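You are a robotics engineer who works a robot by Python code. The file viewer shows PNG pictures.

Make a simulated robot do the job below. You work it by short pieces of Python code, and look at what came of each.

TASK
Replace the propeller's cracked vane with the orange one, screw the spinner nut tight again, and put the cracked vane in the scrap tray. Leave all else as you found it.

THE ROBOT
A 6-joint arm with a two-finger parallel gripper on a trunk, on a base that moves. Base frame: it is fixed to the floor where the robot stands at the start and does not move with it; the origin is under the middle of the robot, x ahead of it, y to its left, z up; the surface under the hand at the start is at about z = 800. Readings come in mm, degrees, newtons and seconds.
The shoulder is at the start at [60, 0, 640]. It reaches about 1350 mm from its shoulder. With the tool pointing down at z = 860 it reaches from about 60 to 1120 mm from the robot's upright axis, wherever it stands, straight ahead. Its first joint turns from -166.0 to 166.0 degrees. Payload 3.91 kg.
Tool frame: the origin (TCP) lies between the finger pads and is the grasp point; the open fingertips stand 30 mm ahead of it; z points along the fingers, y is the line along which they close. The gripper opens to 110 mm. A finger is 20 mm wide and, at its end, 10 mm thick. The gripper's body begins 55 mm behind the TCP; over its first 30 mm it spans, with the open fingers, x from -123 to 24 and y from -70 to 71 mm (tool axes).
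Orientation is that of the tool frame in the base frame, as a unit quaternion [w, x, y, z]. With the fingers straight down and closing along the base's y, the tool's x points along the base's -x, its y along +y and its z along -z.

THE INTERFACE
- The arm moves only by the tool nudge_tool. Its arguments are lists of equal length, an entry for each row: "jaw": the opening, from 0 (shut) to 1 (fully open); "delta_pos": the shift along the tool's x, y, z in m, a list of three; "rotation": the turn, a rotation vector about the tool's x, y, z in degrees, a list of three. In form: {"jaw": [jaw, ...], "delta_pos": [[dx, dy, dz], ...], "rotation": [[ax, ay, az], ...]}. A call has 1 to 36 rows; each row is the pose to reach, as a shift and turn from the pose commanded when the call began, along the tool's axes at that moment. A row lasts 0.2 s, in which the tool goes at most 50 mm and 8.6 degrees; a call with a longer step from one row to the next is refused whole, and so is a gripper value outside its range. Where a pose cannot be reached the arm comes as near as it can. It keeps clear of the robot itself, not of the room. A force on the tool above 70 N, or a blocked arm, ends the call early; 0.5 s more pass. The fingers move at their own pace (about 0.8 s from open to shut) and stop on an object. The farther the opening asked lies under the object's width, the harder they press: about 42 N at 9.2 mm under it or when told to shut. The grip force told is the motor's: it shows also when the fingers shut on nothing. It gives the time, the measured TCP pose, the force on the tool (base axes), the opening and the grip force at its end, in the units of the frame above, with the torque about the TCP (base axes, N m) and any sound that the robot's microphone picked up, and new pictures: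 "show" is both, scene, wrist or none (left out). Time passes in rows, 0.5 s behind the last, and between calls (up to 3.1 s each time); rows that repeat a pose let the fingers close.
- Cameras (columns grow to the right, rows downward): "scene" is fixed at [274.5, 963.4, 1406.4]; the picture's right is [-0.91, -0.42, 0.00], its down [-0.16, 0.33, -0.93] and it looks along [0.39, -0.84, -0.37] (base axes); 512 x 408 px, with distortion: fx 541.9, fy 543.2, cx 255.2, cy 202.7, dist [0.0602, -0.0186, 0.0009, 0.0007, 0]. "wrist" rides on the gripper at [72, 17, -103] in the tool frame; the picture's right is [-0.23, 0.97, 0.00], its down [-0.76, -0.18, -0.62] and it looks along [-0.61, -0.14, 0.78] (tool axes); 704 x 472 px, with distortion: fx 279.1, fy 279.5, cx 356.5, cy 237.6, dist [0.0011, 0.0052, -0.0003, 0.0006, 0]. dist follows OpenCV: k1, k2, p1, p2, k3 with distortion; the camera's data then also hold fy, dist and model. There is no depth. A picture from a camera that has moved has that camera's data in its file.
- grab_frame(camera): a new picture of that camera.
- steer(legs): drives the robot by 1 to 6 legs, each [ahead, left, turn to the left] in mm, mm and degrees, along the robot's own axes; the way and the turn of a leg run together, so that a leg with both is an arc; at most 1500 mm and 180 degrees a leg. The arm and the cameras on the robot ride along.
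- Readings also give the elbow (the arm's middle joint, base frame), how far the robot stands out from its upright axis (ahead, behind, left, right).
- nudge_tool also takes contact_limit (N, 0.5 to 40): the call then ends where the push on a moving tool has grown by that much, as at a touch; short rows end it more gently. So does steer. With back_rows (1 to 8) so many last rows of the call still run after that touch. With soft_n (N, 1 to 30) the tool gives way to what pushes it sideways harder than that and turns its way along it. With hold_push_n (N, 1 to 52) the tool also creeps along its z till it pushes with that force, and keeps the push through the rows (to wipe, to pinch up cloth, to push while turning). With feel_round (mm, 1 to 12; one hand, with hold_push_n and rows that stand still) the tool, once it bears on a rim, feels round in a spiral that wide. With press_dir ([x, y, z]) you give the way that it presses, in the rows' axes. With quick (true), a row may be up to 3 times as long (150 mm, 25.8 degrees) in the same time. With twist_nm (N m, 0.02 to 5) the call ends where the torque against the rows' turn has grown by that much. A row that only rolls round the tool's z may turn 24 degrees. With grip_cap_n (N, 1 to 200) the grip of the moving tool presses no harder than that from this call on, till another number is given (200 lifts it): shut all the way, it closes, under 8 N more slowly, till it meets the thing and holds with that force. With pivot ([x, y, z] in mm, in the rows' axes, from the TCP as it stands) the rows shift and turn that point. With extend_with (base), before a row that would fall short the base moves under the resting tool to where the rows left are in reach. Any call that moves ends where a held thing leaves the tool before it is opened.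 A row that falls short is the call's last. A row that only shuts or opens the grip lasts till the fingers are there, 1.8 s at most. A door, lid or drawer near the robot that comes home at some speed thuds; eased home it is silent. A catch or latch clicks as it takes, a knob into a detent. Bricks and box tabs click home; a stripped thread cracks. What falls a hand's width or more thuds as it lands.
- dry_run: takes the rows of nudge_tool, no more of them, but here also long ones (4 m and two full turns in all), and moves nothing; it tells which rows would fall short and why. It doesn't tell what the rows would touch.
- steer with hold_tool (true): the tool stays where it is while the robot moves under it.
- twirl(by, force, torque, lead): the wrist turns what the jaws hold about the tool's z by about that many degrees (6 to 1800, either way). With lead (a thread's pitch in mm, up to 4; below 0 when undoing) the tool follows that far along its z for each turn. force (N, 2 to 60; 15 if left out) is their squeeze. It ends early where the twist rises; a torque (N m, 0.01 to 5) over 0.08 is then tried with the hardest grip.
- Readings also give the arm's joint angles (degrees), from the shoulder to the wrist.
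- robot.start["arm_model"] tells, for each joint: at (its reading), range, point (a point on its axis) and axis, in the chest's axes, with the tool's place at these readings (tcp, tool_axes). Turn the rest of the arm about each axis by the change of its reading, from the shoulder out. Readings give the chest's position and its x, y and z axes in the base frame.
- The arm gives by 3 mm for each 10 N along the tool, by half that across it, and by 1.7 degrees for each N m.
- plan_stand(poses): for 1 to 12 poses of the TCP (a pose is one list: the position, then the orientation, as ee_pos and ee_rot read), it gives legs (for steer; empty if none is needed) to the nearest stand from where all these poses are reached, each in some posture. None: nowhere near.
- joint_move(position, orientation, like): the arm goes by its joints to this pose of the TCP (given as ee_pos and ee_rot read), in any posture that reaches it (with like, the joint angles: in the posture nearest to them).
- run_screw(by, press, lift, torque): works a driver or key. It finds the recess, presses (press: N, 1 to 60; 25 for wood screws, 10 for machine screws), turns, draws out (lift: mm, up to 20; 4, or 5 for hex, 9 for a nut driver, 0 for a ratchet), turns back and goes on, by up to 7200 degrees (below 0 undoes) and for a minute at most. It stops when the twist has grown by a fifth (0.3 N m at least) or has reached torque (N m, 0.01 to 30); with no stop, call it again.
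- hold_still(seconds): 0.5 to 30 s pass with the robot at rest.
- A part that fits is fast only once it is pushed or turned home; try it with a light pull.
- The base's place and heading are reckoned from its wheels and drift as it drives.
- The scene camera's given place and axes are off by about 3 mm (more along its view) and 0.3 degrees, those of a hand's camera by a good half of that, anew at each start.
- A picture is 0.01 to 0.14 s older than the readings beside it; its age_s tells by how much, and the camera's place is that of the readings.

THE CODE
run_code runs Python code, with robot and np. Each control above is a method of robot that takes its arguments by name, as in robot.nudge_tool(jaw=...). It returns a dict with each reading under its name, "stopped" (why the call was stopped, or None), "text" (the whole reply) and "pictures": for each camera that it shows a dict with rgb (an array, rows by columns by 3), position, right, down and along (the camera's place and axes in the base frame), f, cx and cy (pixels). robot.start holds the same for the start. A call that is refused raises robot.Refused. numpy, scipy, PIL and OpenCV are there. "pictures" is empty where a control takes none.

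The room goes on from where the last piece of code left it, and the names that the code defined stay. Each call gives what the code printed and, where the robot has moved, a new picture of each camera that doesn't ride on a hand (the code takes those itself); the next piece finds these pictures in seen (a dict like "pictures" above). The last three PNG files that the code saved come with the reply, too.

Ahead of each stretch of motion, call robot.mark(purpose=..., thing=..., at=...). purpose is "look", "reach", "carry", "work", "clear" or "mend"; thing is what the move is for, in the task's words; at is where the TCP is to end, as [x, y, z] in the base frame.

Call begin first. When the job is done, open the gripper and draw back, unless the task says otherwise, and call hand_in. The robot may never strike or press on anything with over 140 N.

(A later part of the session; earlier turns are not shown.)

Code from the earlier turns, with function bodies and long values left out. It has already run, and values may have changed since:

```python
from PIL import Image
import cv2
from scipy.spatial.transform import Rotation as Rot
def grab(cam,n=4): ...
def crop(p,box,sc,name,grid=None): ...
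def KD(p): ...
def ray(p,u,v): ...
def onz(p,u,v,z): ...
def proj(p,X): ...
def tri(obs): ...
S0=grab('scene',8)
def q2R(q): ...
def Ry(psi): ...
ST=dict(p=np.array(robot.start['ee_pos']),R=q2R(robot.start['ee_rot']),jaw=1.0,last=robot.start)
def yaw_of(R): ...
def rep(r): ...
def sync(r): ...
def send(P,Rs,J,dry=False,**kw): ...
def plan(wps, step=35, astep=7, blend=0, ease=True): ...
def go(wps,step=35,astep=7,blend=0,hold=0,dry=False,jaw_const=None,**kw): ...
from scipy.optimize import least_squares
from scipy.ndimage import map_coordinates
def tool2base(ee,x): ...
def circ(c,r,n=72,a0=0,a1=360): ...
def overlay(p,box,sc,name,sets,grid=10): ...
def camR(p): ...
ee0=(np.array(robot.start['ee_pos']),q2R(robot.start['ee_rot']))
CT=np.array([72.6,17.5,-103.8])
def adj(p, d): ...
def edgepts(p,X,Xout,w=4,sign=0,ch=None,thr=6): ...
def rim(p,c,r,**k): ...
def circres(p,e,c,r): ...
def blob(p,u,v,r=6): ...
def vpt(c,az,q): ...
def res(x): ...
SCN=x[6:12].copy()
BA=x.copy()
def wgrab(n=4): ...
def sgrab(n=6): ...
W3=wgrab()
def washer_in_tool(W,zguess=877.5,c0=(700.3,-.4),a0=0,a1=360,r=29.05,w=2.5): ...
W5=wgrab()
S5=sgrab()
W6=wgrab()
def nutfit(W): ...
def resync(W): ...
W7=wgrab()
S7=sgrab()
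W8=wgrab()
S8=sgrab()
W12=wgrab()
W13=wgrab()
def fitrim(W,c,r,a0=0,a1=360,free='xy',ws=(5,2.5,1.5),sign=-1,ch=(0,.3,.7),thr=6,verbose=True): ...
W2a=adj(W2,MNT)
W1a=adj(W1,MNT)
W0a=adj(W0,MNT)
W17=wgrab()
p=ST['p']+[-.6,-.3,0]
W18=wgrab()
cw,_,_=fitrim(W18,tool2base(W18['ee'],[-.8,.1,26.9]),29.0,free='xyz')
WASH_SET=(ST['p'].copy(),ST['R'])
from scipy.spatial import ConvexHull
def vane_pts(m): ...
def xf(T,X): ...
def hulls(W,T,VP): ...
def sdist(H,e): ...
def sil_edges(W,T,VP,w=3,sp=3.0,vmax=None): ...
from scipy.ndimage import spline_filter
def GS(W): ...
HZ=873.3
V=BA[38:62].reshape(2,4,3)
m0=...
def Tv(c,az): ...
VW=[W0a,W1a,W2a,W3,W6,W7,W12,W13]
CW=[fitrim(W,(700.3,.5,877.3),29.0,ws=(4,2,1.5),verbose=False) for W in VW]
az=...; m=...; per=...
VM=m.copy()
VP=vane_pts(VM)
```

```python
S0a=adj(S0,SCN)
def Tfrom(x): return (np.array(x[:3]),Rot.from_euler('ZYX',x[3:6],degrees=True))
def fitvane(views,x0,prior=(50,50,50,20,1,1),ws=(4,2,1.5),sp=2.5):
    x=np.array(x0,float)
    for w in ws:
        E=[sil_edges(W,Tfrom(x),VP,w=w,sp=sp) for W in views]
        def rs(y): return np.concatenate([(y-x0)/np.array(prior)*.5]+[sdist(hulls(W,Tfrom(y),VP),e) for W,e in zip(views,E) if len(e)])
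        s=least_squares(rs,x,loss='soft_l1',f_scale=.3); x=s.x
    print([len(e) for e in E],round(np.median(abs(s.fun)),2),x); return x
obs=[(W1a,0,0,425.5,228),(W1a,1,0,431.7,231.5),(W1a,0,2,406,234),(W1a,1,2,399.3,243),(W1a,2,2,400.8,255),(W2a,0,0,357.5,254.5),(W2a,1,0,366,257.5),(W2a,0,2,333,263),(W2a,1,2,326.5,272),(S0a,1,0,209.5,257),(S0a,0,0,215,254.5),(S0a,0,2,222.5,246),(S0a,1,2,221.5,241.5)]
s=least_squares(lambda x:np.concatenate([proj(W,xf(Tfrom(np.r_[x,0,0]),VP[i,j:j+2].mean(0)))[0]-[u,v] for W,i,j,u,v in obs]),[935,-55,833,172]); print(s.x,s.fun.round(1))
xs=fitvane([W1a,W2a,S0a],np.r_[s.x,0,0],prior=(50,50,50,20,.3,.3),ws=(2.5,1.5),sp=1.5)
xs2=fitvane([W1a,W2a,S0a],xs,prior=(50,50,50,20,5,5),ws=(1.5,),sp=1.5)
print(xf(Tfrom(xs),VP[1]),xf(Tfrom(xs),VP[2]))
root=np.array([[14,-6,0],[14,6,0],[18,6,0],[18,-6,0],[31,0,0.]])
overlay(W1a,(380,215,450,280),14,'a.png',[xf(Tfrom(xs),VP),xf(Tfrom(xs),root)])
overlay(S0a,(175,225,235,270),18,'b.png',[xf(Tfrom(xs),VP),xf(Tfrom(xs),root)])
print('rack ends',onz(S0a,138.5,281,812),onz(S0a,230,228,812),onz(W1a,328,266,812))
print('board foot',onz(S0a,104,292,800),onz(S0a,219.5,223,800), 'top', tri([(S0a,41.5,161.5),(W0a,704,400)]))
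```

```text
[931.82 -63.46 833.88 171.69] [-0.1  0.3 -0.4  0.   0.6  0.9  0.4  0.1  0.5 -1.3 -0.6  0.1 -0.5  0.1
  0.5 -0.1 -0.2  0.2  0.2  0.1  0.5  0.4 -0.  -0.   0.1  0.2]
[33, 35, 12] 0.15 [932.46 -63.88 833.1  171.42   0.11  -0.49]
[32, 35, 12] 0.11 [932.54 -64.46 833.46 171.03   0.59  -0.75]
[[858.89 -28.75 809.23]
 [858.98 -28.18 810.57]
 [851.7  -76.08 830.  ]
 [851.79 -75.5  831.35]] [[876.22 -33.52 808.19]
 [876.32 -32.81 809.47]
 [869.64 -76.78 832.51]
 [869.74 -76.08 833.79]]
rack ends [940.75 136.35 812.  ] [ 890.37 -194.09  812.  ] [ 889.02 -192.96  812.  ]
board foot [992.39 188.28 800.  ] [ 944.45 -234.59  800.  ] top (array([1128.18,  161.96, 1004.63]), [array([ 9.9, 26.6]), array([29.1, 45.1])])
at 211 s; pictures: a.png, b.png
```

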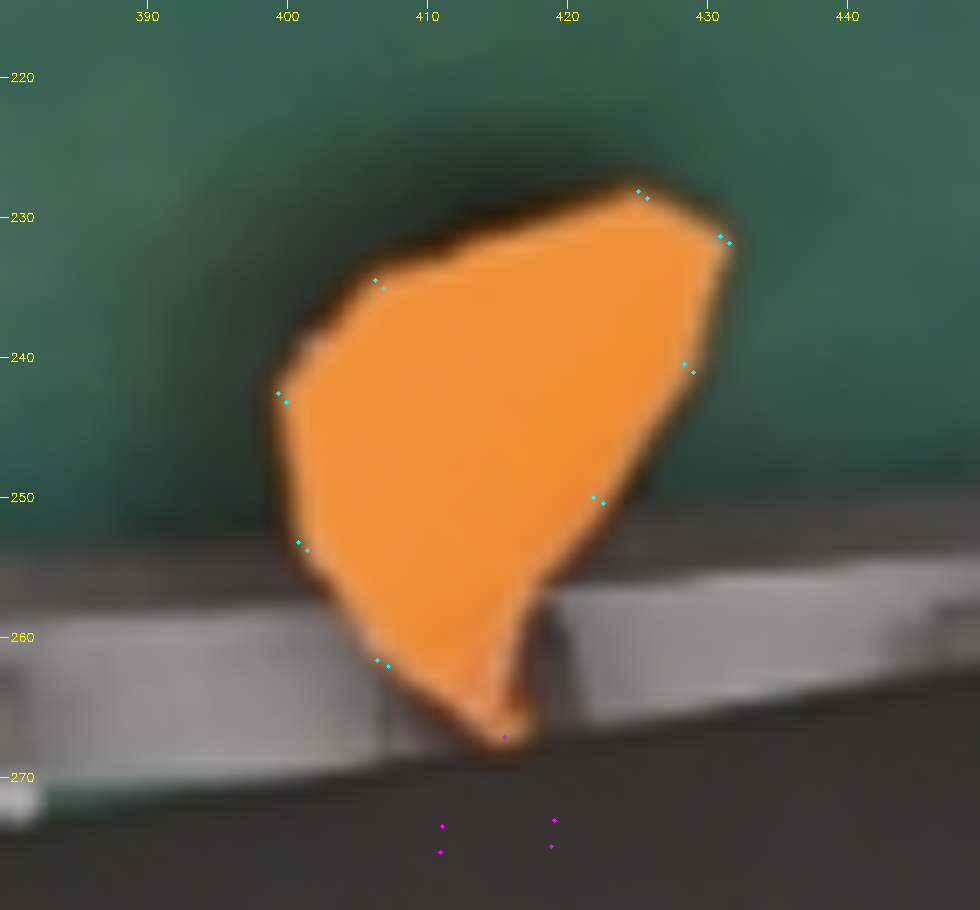

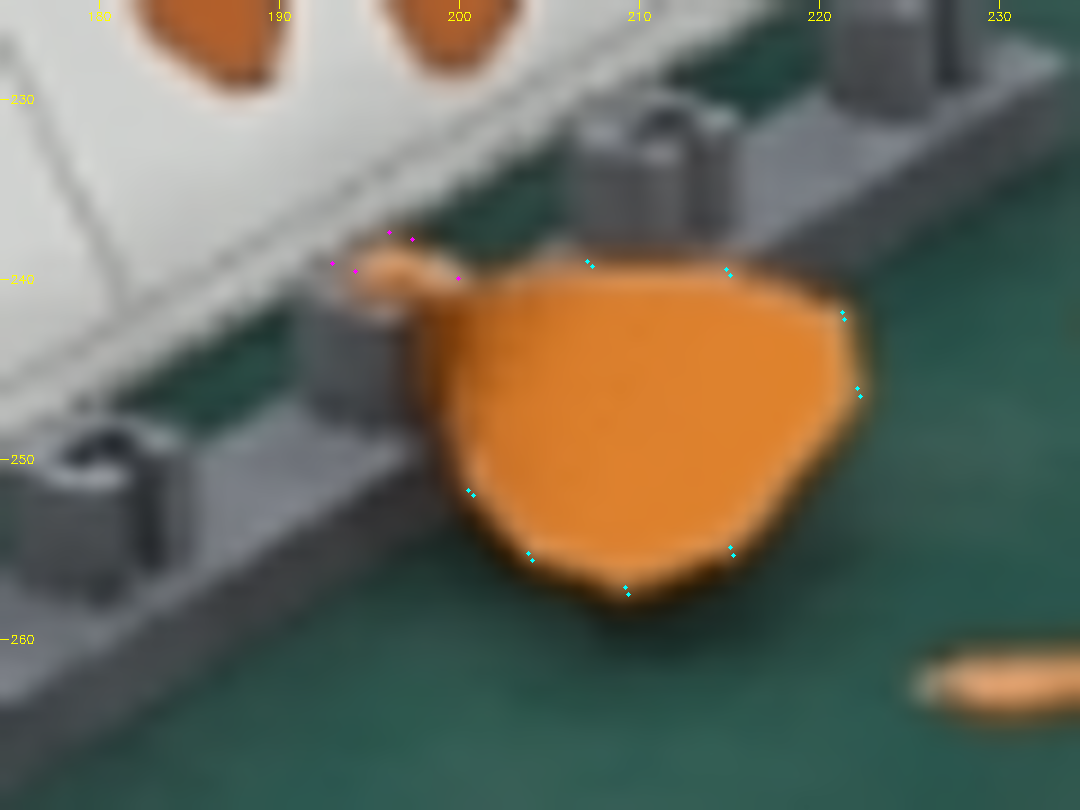

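```python
TH,DL=20,5
a=np.radians(TH); ec=np.array([0,np.cos(a),np.sin(a)]); nn=np.array([0,-np.sin(a),np.cos(a)])
RG=Rot.from_matrix(np.c_[[-1,0,0],ec,-nn])*Rot.from_euler('z',DL,degrees=True)
lo=VP[1,:2].mean(0); hi=VP[1,2:].mean(0)
lt=RG.inv().apply(lo);ht=RG.inv().apply(hi)
PG=RG.apply([lt[0]+6.8,(lt[1]+ht[1])/2,lt[2]-25.5])
print('grip in vane frame',PG); print(RG.inv().apply(VP.mean(0)-PG)); 
for i in range(4): print(RG.inv().apply(np.array([VP[i,:2].mean(0),VP[i,2:].mean(0)])-PG).ravel())
def grasp(T,back=0,up=0):
    R=T[1]*RG; return xf(T,PG)[0]-R.apply([0,0,back])+[0,0,up],R
TH_=Tv((700.2,0.0),118.1); TS=Tfrom([932.5,-64,833.2,171.3,0,0])
for T in (TH_,TS):
    p,R=grasp(T); print(p,yaw_of(R),'corner',p+R.apply([0,-39.7,30]),'cam',p+R.apply(CT))
p1,R1=grasp(TH_);p2,R2=grasp(TS)
print(send([p1+[0,0,80],p1],[R1,R1],[.5,.5],dry=True)['text'])
print(send([p1+[0,0,80],p2+[0,0,80],p2],[R1,R2,R2],[.5,.5,.5],dry=True)['text'])
# own kinematics
AM=robot.start['arm_model']; CP=np.array(robot.start['chest position']); CA=np.array(robot.start['chest axes']).T
def fk(q):
    R=Rot.identity();t=np.zeros(3)
    for i in range(7):
        ax=np.array(AM['axis'][i]);
        if not ax.any(): continue
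        Ri=Rot.from_rotvec(ax/np.linalg.norm(ax)*np.radians(q[i]-AM['at'][i])); pt=np.array(AM['point'][i]); ti=pt-Ri.apply(pt)
        t=R.apply(ti)+t;R=R*Ri
    return CP+CA@(R.apply(AM['tcp'])+t),Rot.from_matrix(CA)*R*Rot.from_matrix(np.array(AM['tool_axes']).T)
def ik(p,R,q0):
    def f(q): a,b=fk(q); return np.r_[a-p,(b*R.inv()).as_rotvec()*300,q[2]]
    return least_squares(f,q0).x
print(fk(ST['last']['joint angles'])[0])
print(ik(p1,R1,[0,5,0,100,0,70,-117]),ik(p2,R2,[0,15,0,90,0,70,-170]),ik(p2+[0,0,50],R2,[0,15,0,90,0,70,-170]))
```

```text
grip in vane frame [73.52 -7.74  9.75]
[[  4.36 -21.16  27.35]
 [  4.34 -21.4   25.92]
 [  7.94  19.83  20.67]
 [  7.92  19.59  19.24]]
[-15.75 -14.28  24.65 -13.11  15.93  22.97]
[ -6.8  -25.93  25.5   -2.26  25.93  21.91]
[ 11.11 -25.92  27.23  15.41  23.26  18.93]
[ 28.83 -19.    29.15  31.69  13.72  16.03]
[672.4   68.49 883.05] [114.61  17.56  -9.73] corner [697.76  78.11 841.33] cam [717.36  12.25 988.71]
[861.   -45.23 842.95] [166.82   2.97 -19.79] corner [868.49 -19.16 801.23] cam [932.98 -42.92 948.61]
every row is in reach
every row is in reach
[783.26 189.93 849.53]
[  -8.52   10.2     0.     99.4    -6.59   89.34 -103.41] [  -1.66   23.43   -0.     85.12  -20.29   76.07 -158.92] [  -1.66   22.45    0.     81.28  -19.94   80.6  -160.61]
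at 211 s; pictures: scene
```

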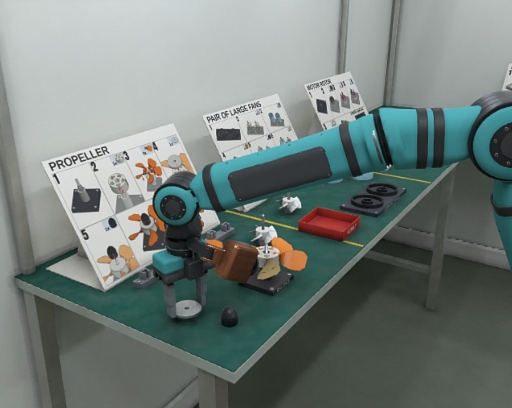

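```python
S18=sgrab()
sets=[(S0a,(ee0[0],Ry(0))),(S5,W5['ee']),(S7,W7['ee']),(S8,W8['ee']),(S18,W18['ee'])]
box=np.array([[x,y,z] for x in np.arange(-160,-59,10) for y in (0,) for z in (-55,-85,-115,-145)],float)
ims=[]
for Sx,ee in sets:
    c=proj(Sx,xf(ee,[-50,0,-70]))[0].astype(int); b=(c[0]-70,c[1]-60,c[0]+70,c[1]+60)
    ims.append(overlay(Sx,b,4,None,[xf(ee,box)]))
ims.append(ims[0]*0)
Image.fromarray(np.vstack([np.hstack(ims[:3]),np.hstack(ims[3:])])).save('a.png')
# visual hull of copper
G=np.array(np.meshgrid(np.arange(-180,-40,4),np.arange(-80,81,4),np.arange(-190,-30,4),indexing='ij')).reshape(3,-1).T.astype(float)
ok=np.ones(len(G),bool)
for Sx,ee in sets[:4]:
    im=Sx['rgb'].astype(int); mk=((im[...,0]-im[...,2]>22)&(im[...,0]-im[...,1]>12)).astype(np.uint8)
    n,lab=cv2.connectedComponents(mk); c=proj(Sx,xf(ee,[-110,0,-105]))[0]
    best=max(range(1,n),key=lambda i:((lab==i)[int(c[1])-14:int(c[1])+14,int(c[0])-14:int(c[0])+14]).sum())
    pts=np.argwhere(lab==best)[:,::-1]; mk=np.zeros_like(mk); cv2.fillConvexPoly(mk,cv2.convexHull(pts.astype(np.int32)),1); mk=cv2.dilate(mk,np.ones((3,3),np.uint8))
    uv=proj(Sx,xf(ee,G)).round().astype(int); ok&=mk[uv[:,1].clip(0,407),uv[:,0].clip(0,511)]>0
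HOUS=G[ok]; print(len(HOUS),HOUS.min(0),HOUS.max(0))
Hs=xf((p2,R2),HOUS); print(Hs.min(0),Hs.max(0),Hs[Hs[:,2].argmin()],'to stud',np.linalg.norm(Hs-[700,0,891],axis=1).min())
```

```text
4587 [-136.  -24. -146.] [-72.  80. -50.]
[722.19 -64.69 886.71] [793.54  42.   993.52] [758.57  -3.31 886.71] to stud 49.154840309154835
at 211 s; pictures: a.png
```

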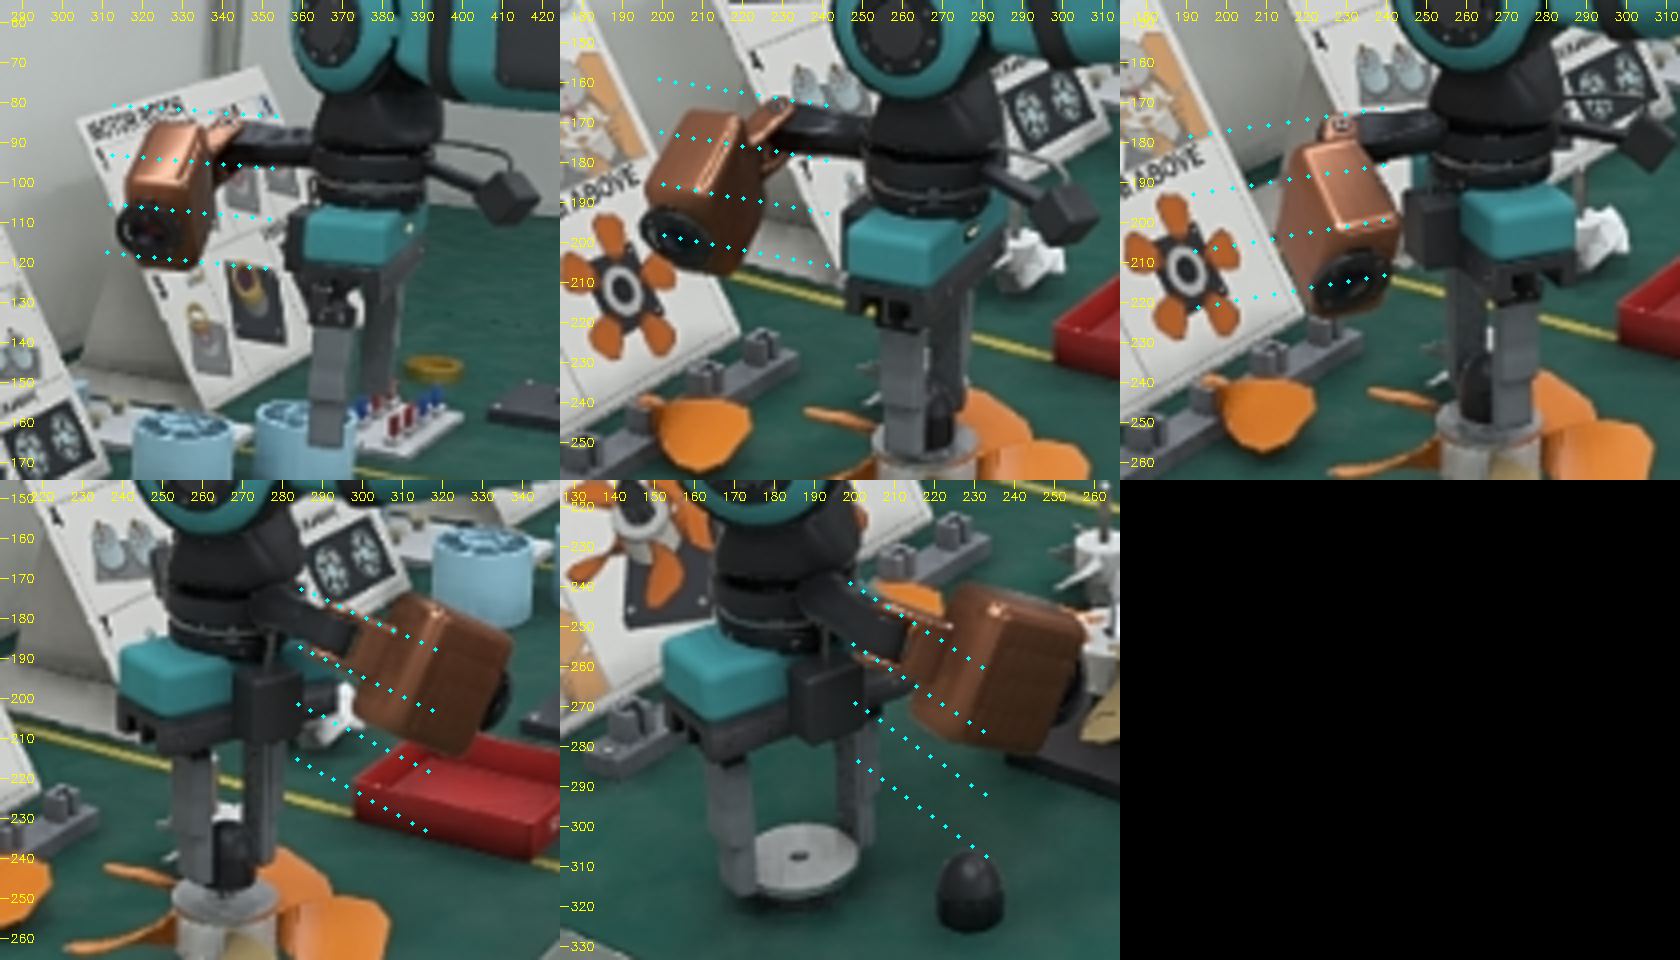

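```python
ST['p']=np.array([786.8,190.2,844.5]);ST['R']=Ry(153.15); p=ST['p'].copy(); WASH_SET=(p.copy(),ST['R'])
robot.mark(purpose='clear',thing='disc under the spinner nut',at=[787,190,875])
r=send([p,p+[0,0,2],p+[0,0,10],p+[0,0,28]],[ST['R']]*4,[68/110]*4)
W19=wgrab(); cw19=fitrim(W19,(786,190.5,817),29.0,free='xyz')
pg,Rg=grasp(TH_); pp,_=grasp(TH_,back=35)
robot.mark(purpose='reach',thing='cracked vane',at=pg.tolist())
r=go([((775,178,915),None,68),(pp+[12,8,22],Rg,62),(pp,Rg,62)],step=20,astep=6,blend=.9,hold=2)
W20=wgrab()
x20=fitvane([W20],np.r_[TH_[0],118.1,0,0],prior=(5,5,.3,3,.3,.3))
overlay(W20,(250,0,500,260),5,'a.png',[xf(Tfrom(x20),VP),circ(np.r_[x20[:2],HZ],28)])
```

```text
t 212.3 pos [785.7, 189.6, 871.4] ypr [153.18   0.14  -0.08] F [-1.0, -0.4, 0.8] T [-0.03, -0.01, 0.02] w 67.7 ff 0.0 stop None J [-14.6, 16.2, 0.0, 90.8, -0.2, 73.0, -138.5]
   > joints allow a turn about the tool's z of: [310.0, -30.0]
ee from cam [786.24 191.35 870.78] [153.12   0.01  -0.16]
90 0.1 c [786.03 192.56 816.76] r 29.0 tool [-0.79 -1.12 54.01]
t 215.3 pos [682.2, 73.8, 918.2] ypr [114.74  17.66  -9.86] F [0.4, -0.5, 0.7] T [0.0, 0.01, -0.02] w 63.0 ff 0.1 stop None J [-9.0, 10.1, 0.0, 95.5, -6.6, 93.2, -103.4]
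   > mean force: [-0.2, 0.03, -0.24]
   > joints allow a turn about the tool's z of: [270.0, -60.0]
ee from cam [682.4   75.07 915.7 ] [114.68  17.47 -10.03]
[75] 0.1 [698.97   1.14 873.08 118.29   1.7    0.16]
at 215 s; pictures: scene, a.png
```

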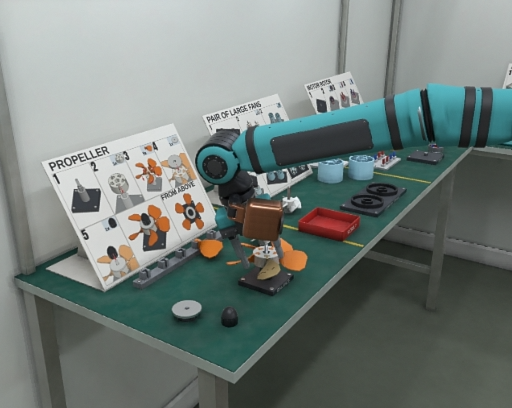

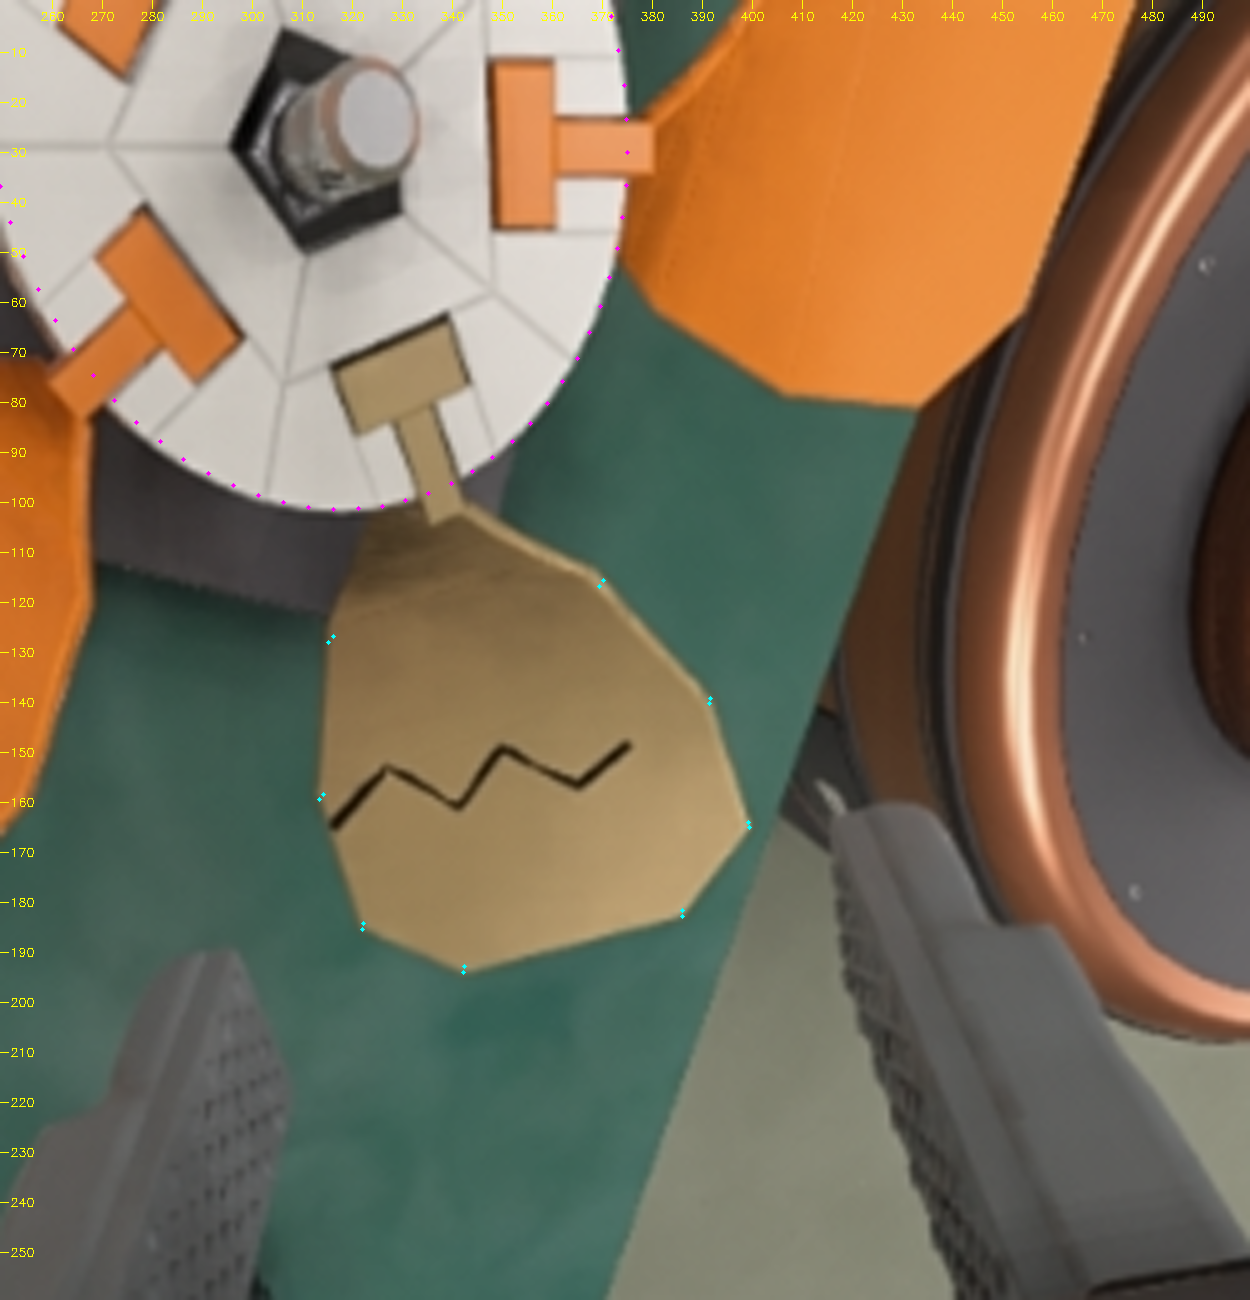

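```python
x20=fitvane([W20],np.r_[TH_[0],118.1,0,0],prior=(50,50,50,30,.01,.01))
x20b=fitvane([W20],x20,prior=(50,50,50,30,30,30),ws=(1.5,))
for k in (1,4): fitvane([W20],x20+[0,0,0,72*k,0,0],prior=(50,50,50,30,.01,.01))
T20=Tfrom(x20)
def inv(T,X): return T[1].inv().apply(np.reshape(X,(-1,3))-T[0])
for uv in [(315.8,73.5),(339,63.5),(343.5,76),(320.8,86.5),(328.5,83.5),(335.8,80),(335.5,104.5),(342,101.5)]: print(inv(T20,onz(W20,*uv,x20[2]))[0])
hc=fitrim(W20,x20[:3],28,a0=20,a1=200,free='xyr',ws=(2,1.5))
crop(W20,(305,52,360,112),18,'a.png',5)
crop(W20,(335,0,390,55),18,'b.png',5)
S20=sgrab()
d=np.hstack([crop(S0a,(220,230,315,290),8,None),crop(S18,(220,230,315,290),8,None)]);Image.fromarray(d).save('c.png')
```

```text
[75] 0.1 [698.76   0.71 870.39 118.1    0.     0.  ]
[75] 0.06 [699.15   0.79 871.77 118.16   0.63   0.76]
[33] 0.09 [700.89   0.57 873.57 189.94   0.     0.  ]
[104] 0.2 [698.97   0.4  871.65 405.98   0.     0.  ]
[15.58 -6.27  0.  ]
[15.65  5.98  0.  ]
[21.23  6.25  0.  ]
[21.4  -6.16  0.  ]
[21.57 -2.06  0.  ]
[21.46  1.95  0.  ]
[31.48 -2.21  0.  ]
[31.46  1.49  0.  ]
79 0.1 c [698.92   0.56 870.39] r 29.03 tool [73.3  -2.69 49.98]
at 215 s; pictures: a.png, b.png, c.png
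```

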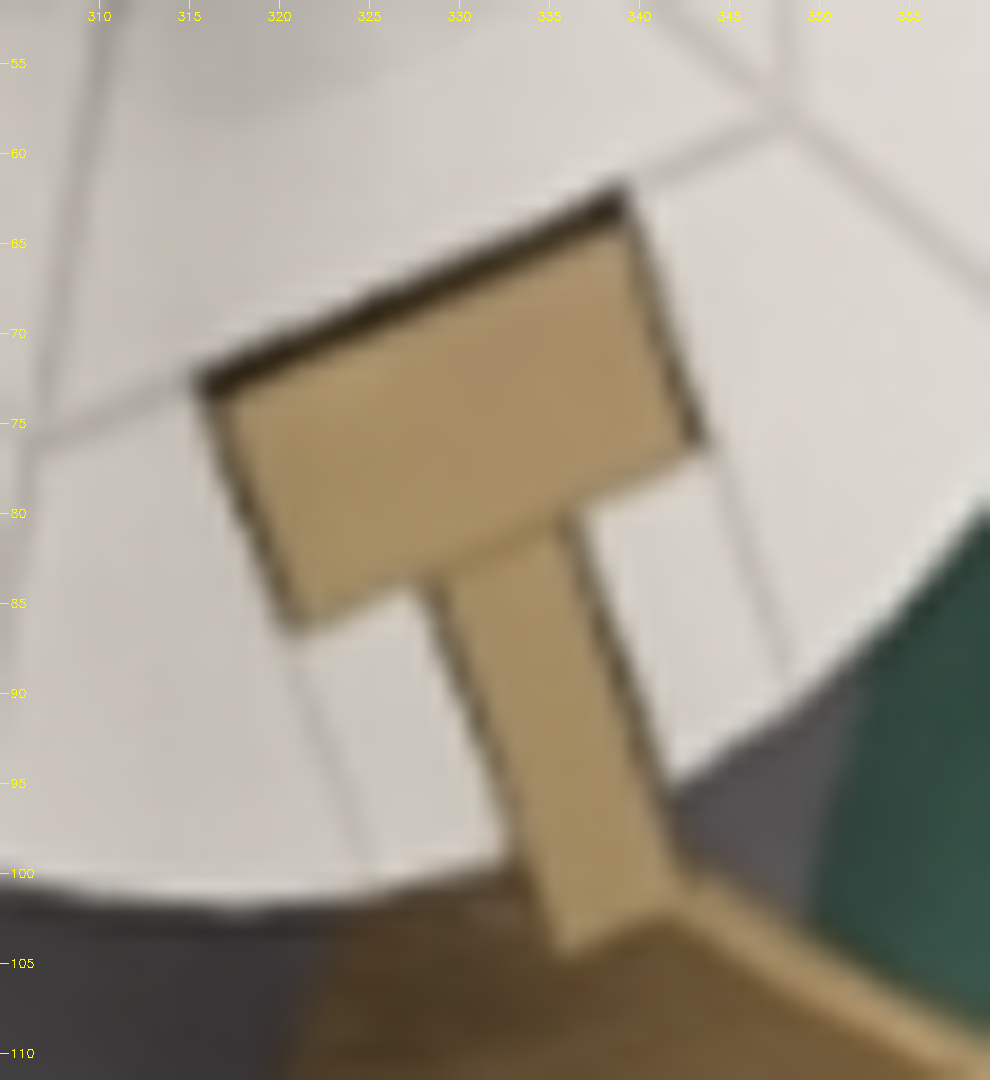

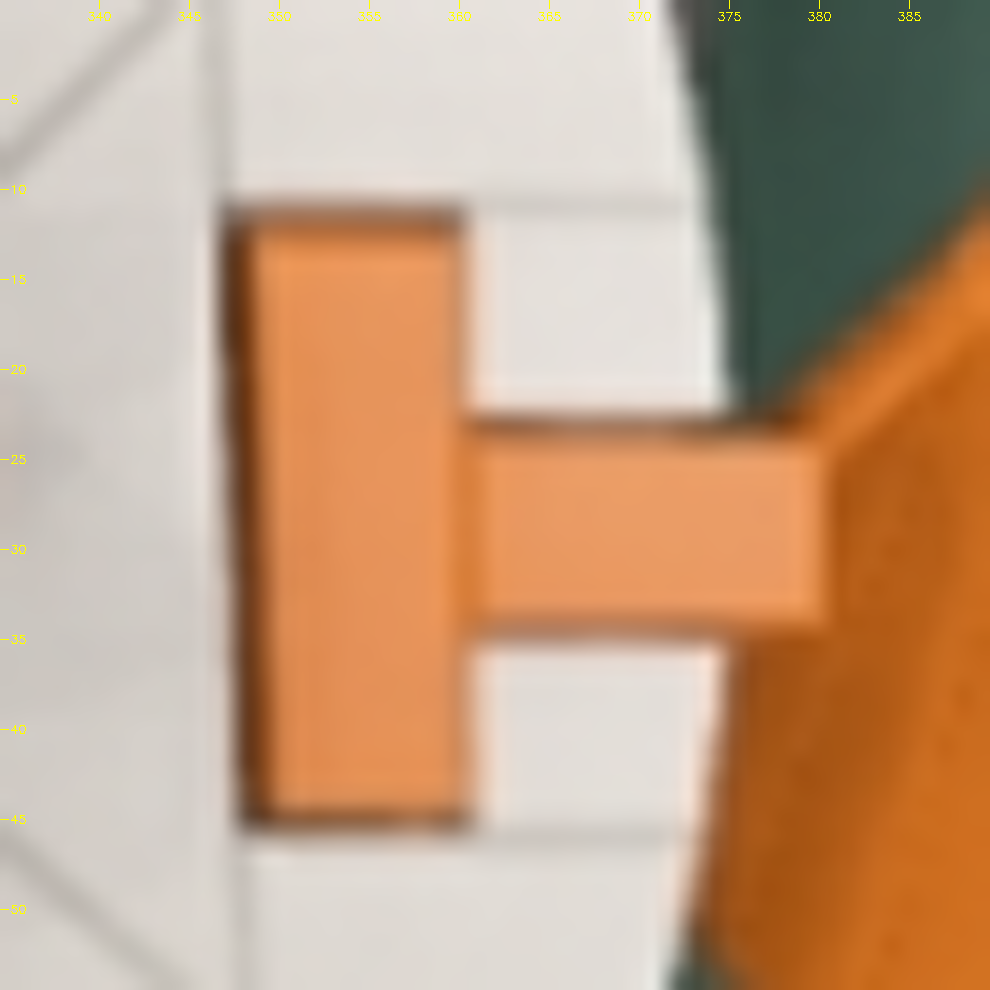

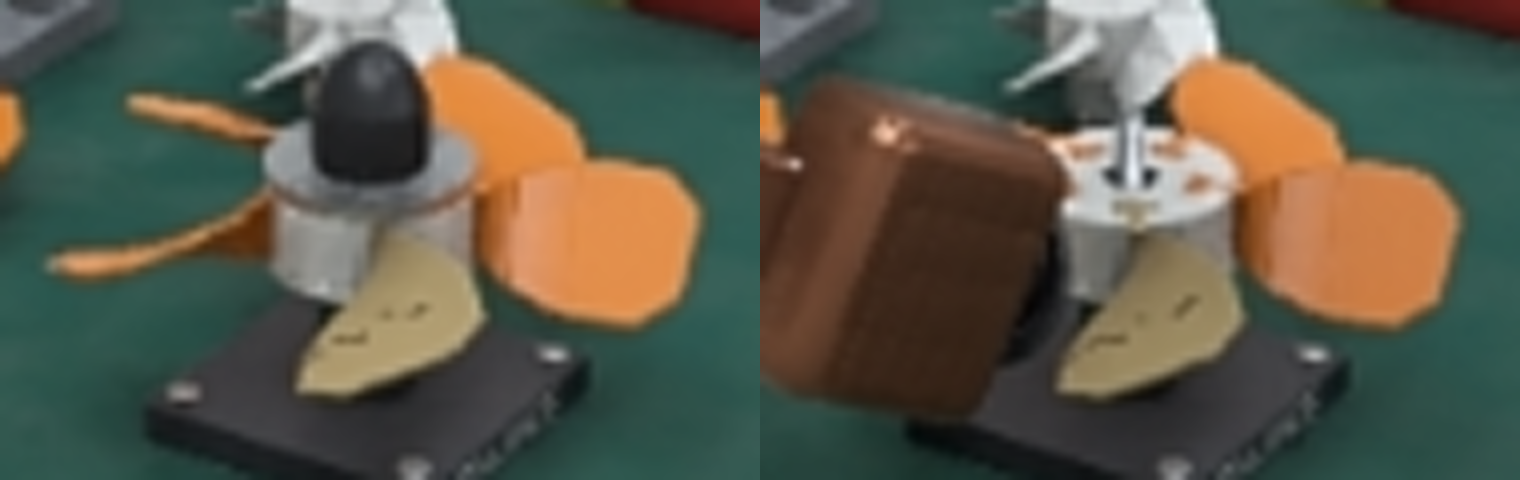

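```python
def vane_in_tool(W,x):
    T=Tfrom(x); ee=W['ee']
    pts=np.array([[VP[i,:2].mean(0),VP[i,2:].mean(0)] for i in(1,2)]).reshape(-1,3)
    q=inv(ee,xf(T,pts)); rt=inv(ee,xf(T,[18,0,-10]))[0]
    dR=(ee[1].inv()*T[1])*RG   # deviation from nominal, tool axes
    print('s1 lo',q[0],'hi',q[1],'s2 lo',q[2],'root',rt,'dev(vane axes)',np.degrees(RG.apply(dR.as_rotvec())))
    return (inv(ee,T[0])[0],ee[1].inv()*T[1])
vane_in_tool(W20,x20b)
d=grasp(Tfrom(x20b))[0]-W20['ee'][0]; print(d,ST['p']+d,pg)
tgt=ST['p']+d
r=go([(tgt,Rg,58)],step=7,hold=2,contact_limit=4)
W21=wgrab()
x21=fitvane([W21],x20b,prior=(5,5,5,3,.5,.5)); vane_in_tool(W21,x21)
overlay(W21,(250,0,500,260),5,'a.png',[xf(Tfrom(x21),VP),circ(x21[:3],28.7)])
```

```text
s1 lo [ -6.99 -25.99  63.07] hi [-2.61 25.84 58.84] s2 lo [ 10.93 -25.91  64.68] root [55.07 -4.28 58.11] dev(vane axes) [ 0.7   0.35 -0.03]
[-11.05  -5.67 -35.1 ] [671.91  68.47 880.84] [672.4   68.49 883.05]
t 217.5 pos [670.1, 66.9, 881.2] ypr [114.7   17.35  -9.79] F [0.0, 0.3, -0.3] T [0.0, 0.01, 0.01] w 59.2 ff 0.0 stop None J [-8.5, 9.5, 0.0, 100.1, -6.7, 88.8, -103.4]
   > mean force: [0.45, 0.08, 0.03]
   > joints allow a turn about the tool's z of: [270.0, -60.0]
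ee from cam [669.8   68.23 879.68] [114.54  17.2   -9.88]
[65] 0.1 [698.55   1.08 872.49 117.75   0.46   0.62]
s1 lo [ -7.46 -26.78  23.44] hi [-3.27 25.05 19.06] s2 lo [ 10.45 -26.63  25.15] root [54.54 -4.84 18.73] dev(vane axes) [ 0.86  0.13 -0.35]
at 218 s; pictures: scene, a.png
```

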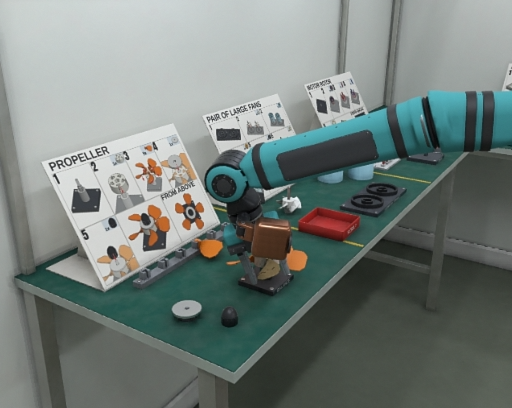

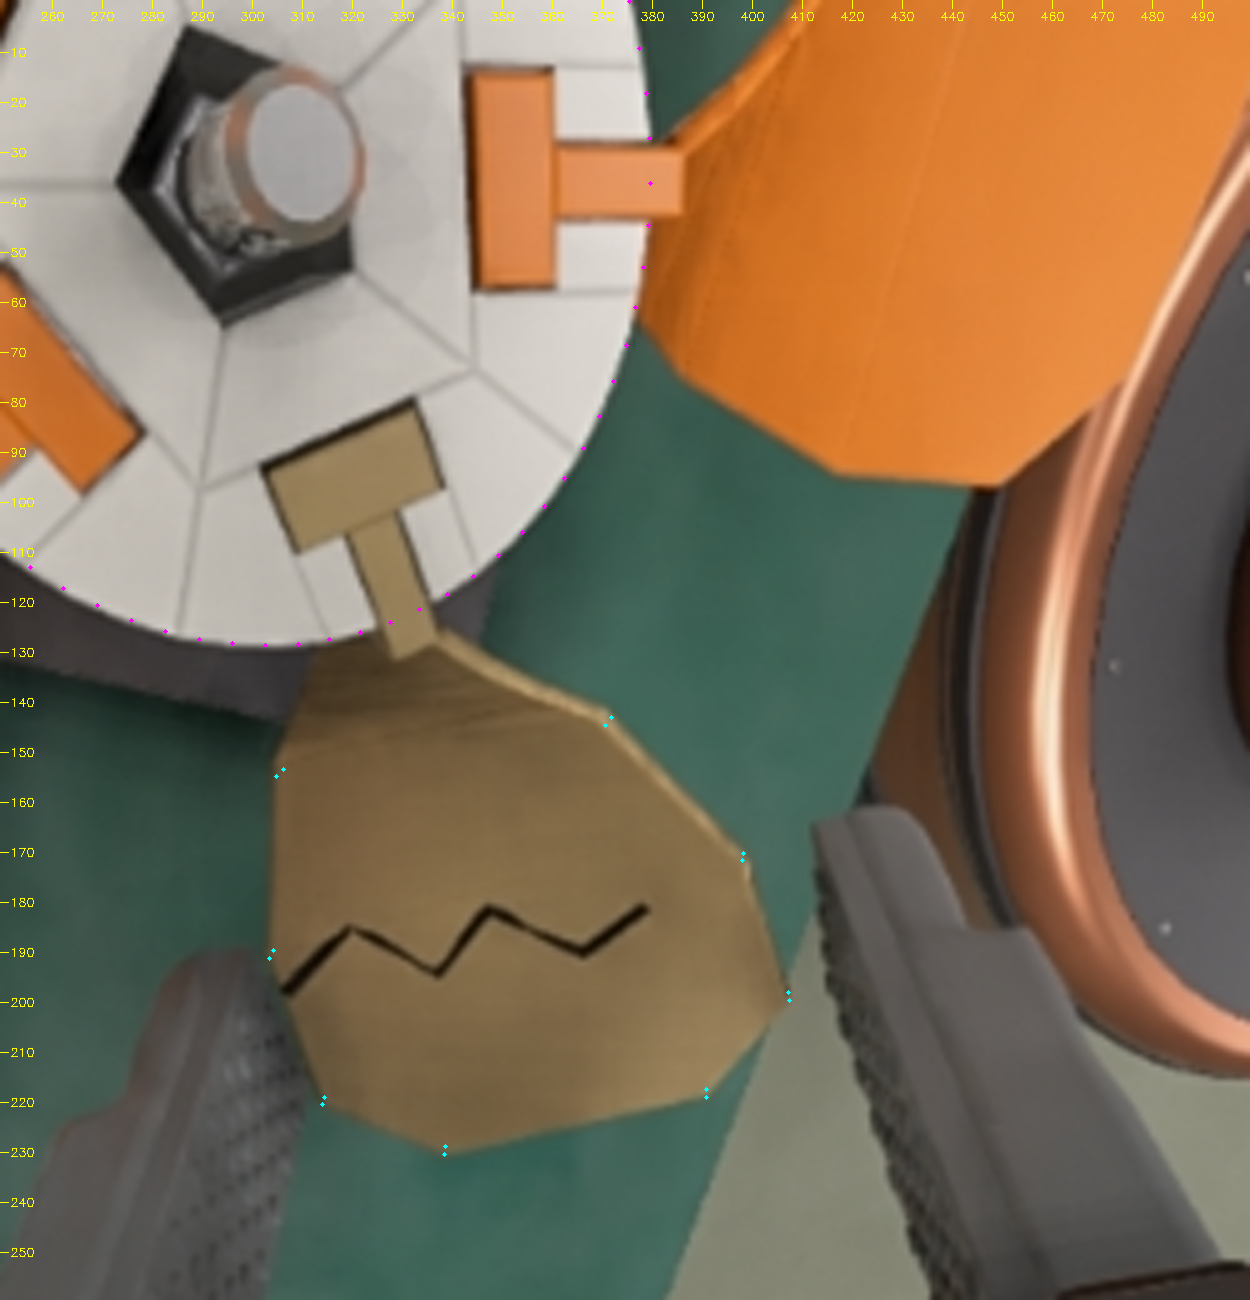

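```python
p=ST['p']+ST['R'].apply([-.4,-.8,-1.0])
r=send([p]*8,[ST['R']]*8,[58/110]*2+[0]*6,grip_cap_n=32)
W22=wgrab()
x22=fitvane([W22],x21,prior=(5,5,5,3,1,1)); vt22=vane_in_tool(W22,x22)
overlay(W22,(250,0,500,260),5,'a.png',[xf(Tfrom(x22),VP),circ(x22[:3],28.7)])
```

```text
t 219.8 pos [671.4, 69.0, 882.4] ypr [114.72  17.41  -9.89] F [0.3, -0.2, 1.0] T [-0.04, -0.02, -0.01] w 51.0 ff 28.9 stop None J [-8.7, 9.7, 0.0, 99.8, -6.7, 89.1, -103.3]
   > mean force: [-0.27, 0.25, 0.42]
   > joints allow a turn about the tool's z of: [270.0, -70.0]
ee from cam [670.85  70.06 880.68] [114.7   17.35  -9.97]
[57] 0.09 [698.4    1.31 871.36 117.89   0.33   0.28]
s1 lo [ -6.59 -25.81  25.7 ] hi [-2.35 26.06 21.79] s2 lo [ 11.32 -25.68  27.44] root [55.44 -3.87 21.3 ] dev(vane axes) [ 0.35  0.06 -0.34]
at 220 s; pictures: scene, a.png
```

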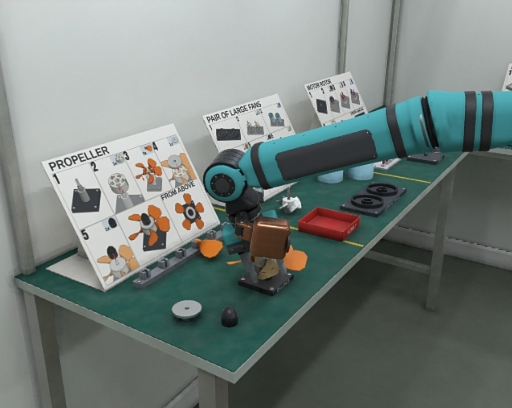

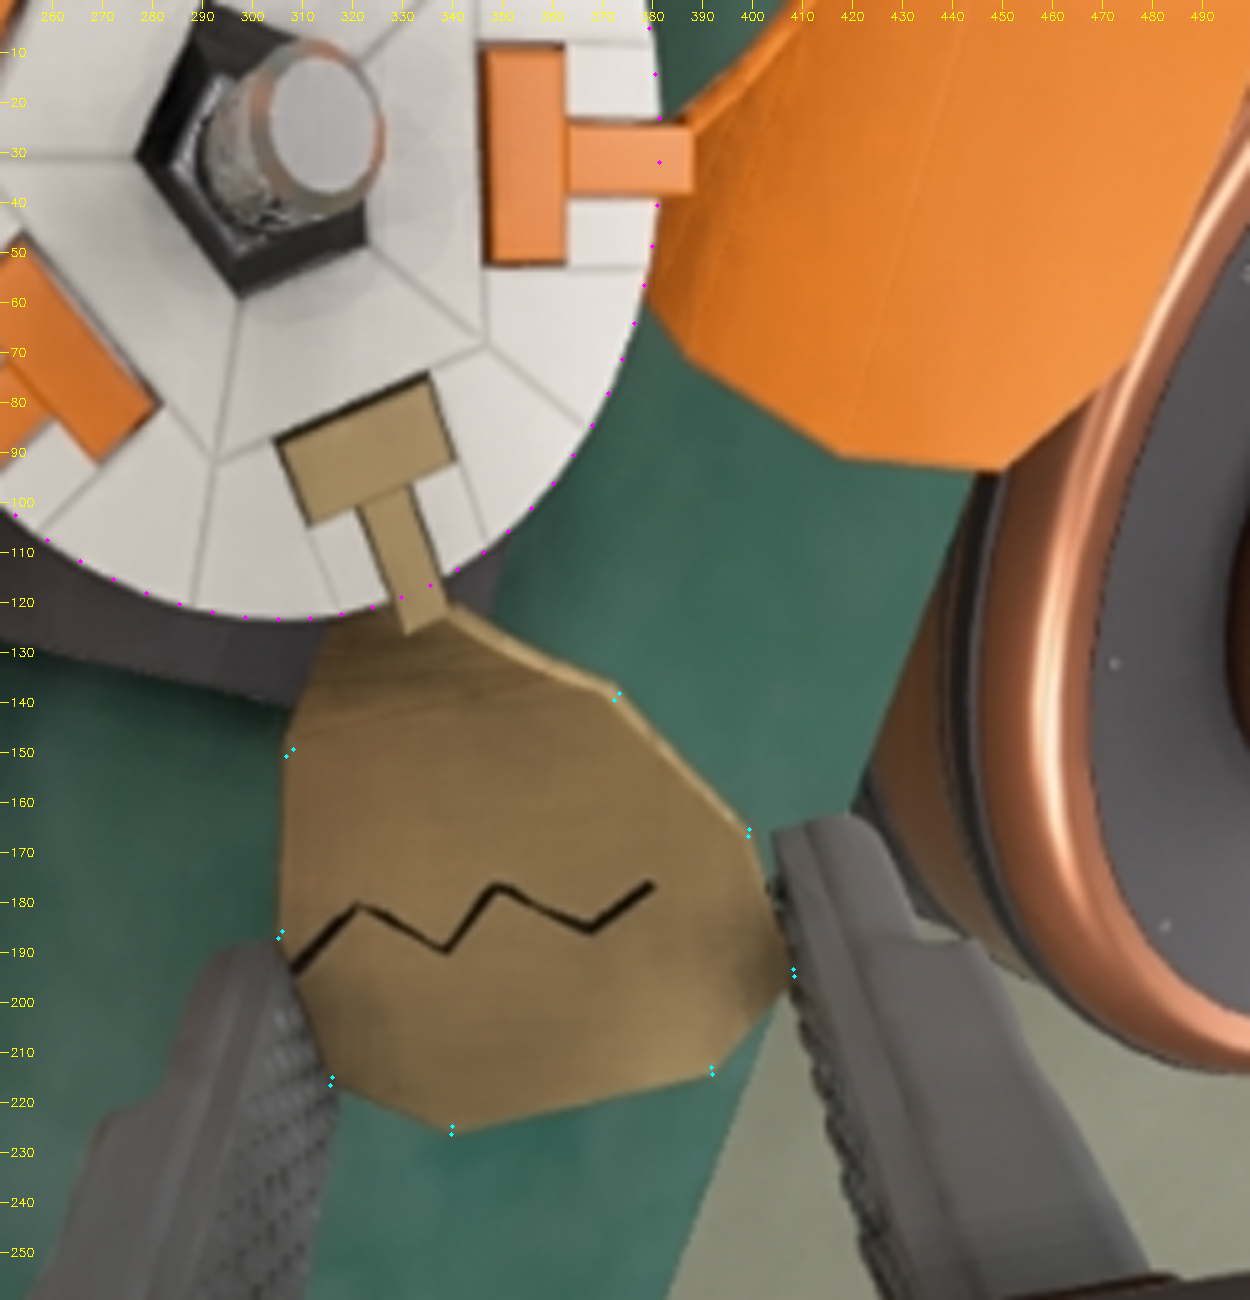

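```python
p=ST['p'].copy(); VANE_CMD=(p.copy(),ST['R'])
robot.mark(purpose='carry',thing='cracked vane',at=(p+[0,0,25]).tolist())
r=send([p+[0,0,z] for z in (1.5,4,7,10,13,16,19,22,24,25,25)],[ST['R']]*11,[0]*11,contact_limit=6)
W23=wgrab()
def T2x(T): return np.r_[T[0],T[1].as_euler('ZYX',degrees=True)]
def inhand(W,vt): return T2x((xf(W['ee'],vt[0])[0],W['ee'][1]*vt[1]))
x23=fitvane([W23],inhand(W23,vt22),prior=(5,5,5,3,1,1)); vt23=vane_in_tool(W23,x23)
overlay(W23,(250,0,500,260),5,'a.png',[xf(Tfrom(x23),VP)])
crop(W23,(285,55,355,135),14,'b.png',5)
S23=sgrab();crop(S23,(230,220,305,290),14,'c.png',5)
```

```text
t 222.2 pos [672.1, 69.7, 907.1] ypr [114.72  17.41  -9.89] F [0.2, -0.5, 0.4] T [0.02, 0.0, 0.0] w 51.0 ff 29.2 stop None J [-8.6, 9.1, 0.0, 97.8, -6.7, 91.6, -103.6]
   > joints allow a turn about the tool's z of: [270.0, -60.0]
ee from cam [671.97  69.33 905.05] [114.73  17.38  -9.93]
[47] 0.07 [699.23   0.56 895.25 117.73   0.14   0.04]
s1 lo [ -6.68 -25.89  25.8 ] hi [-2.54 26.   22.11] s2 lo [ 11.22 -25.73  27.6 ] root [55.31 -3.8  21.71] dev(vane axes) [ 0.1  -0.08 -0.51]
at 222 s; pictures: scene, a.png, b.png, c.png
```

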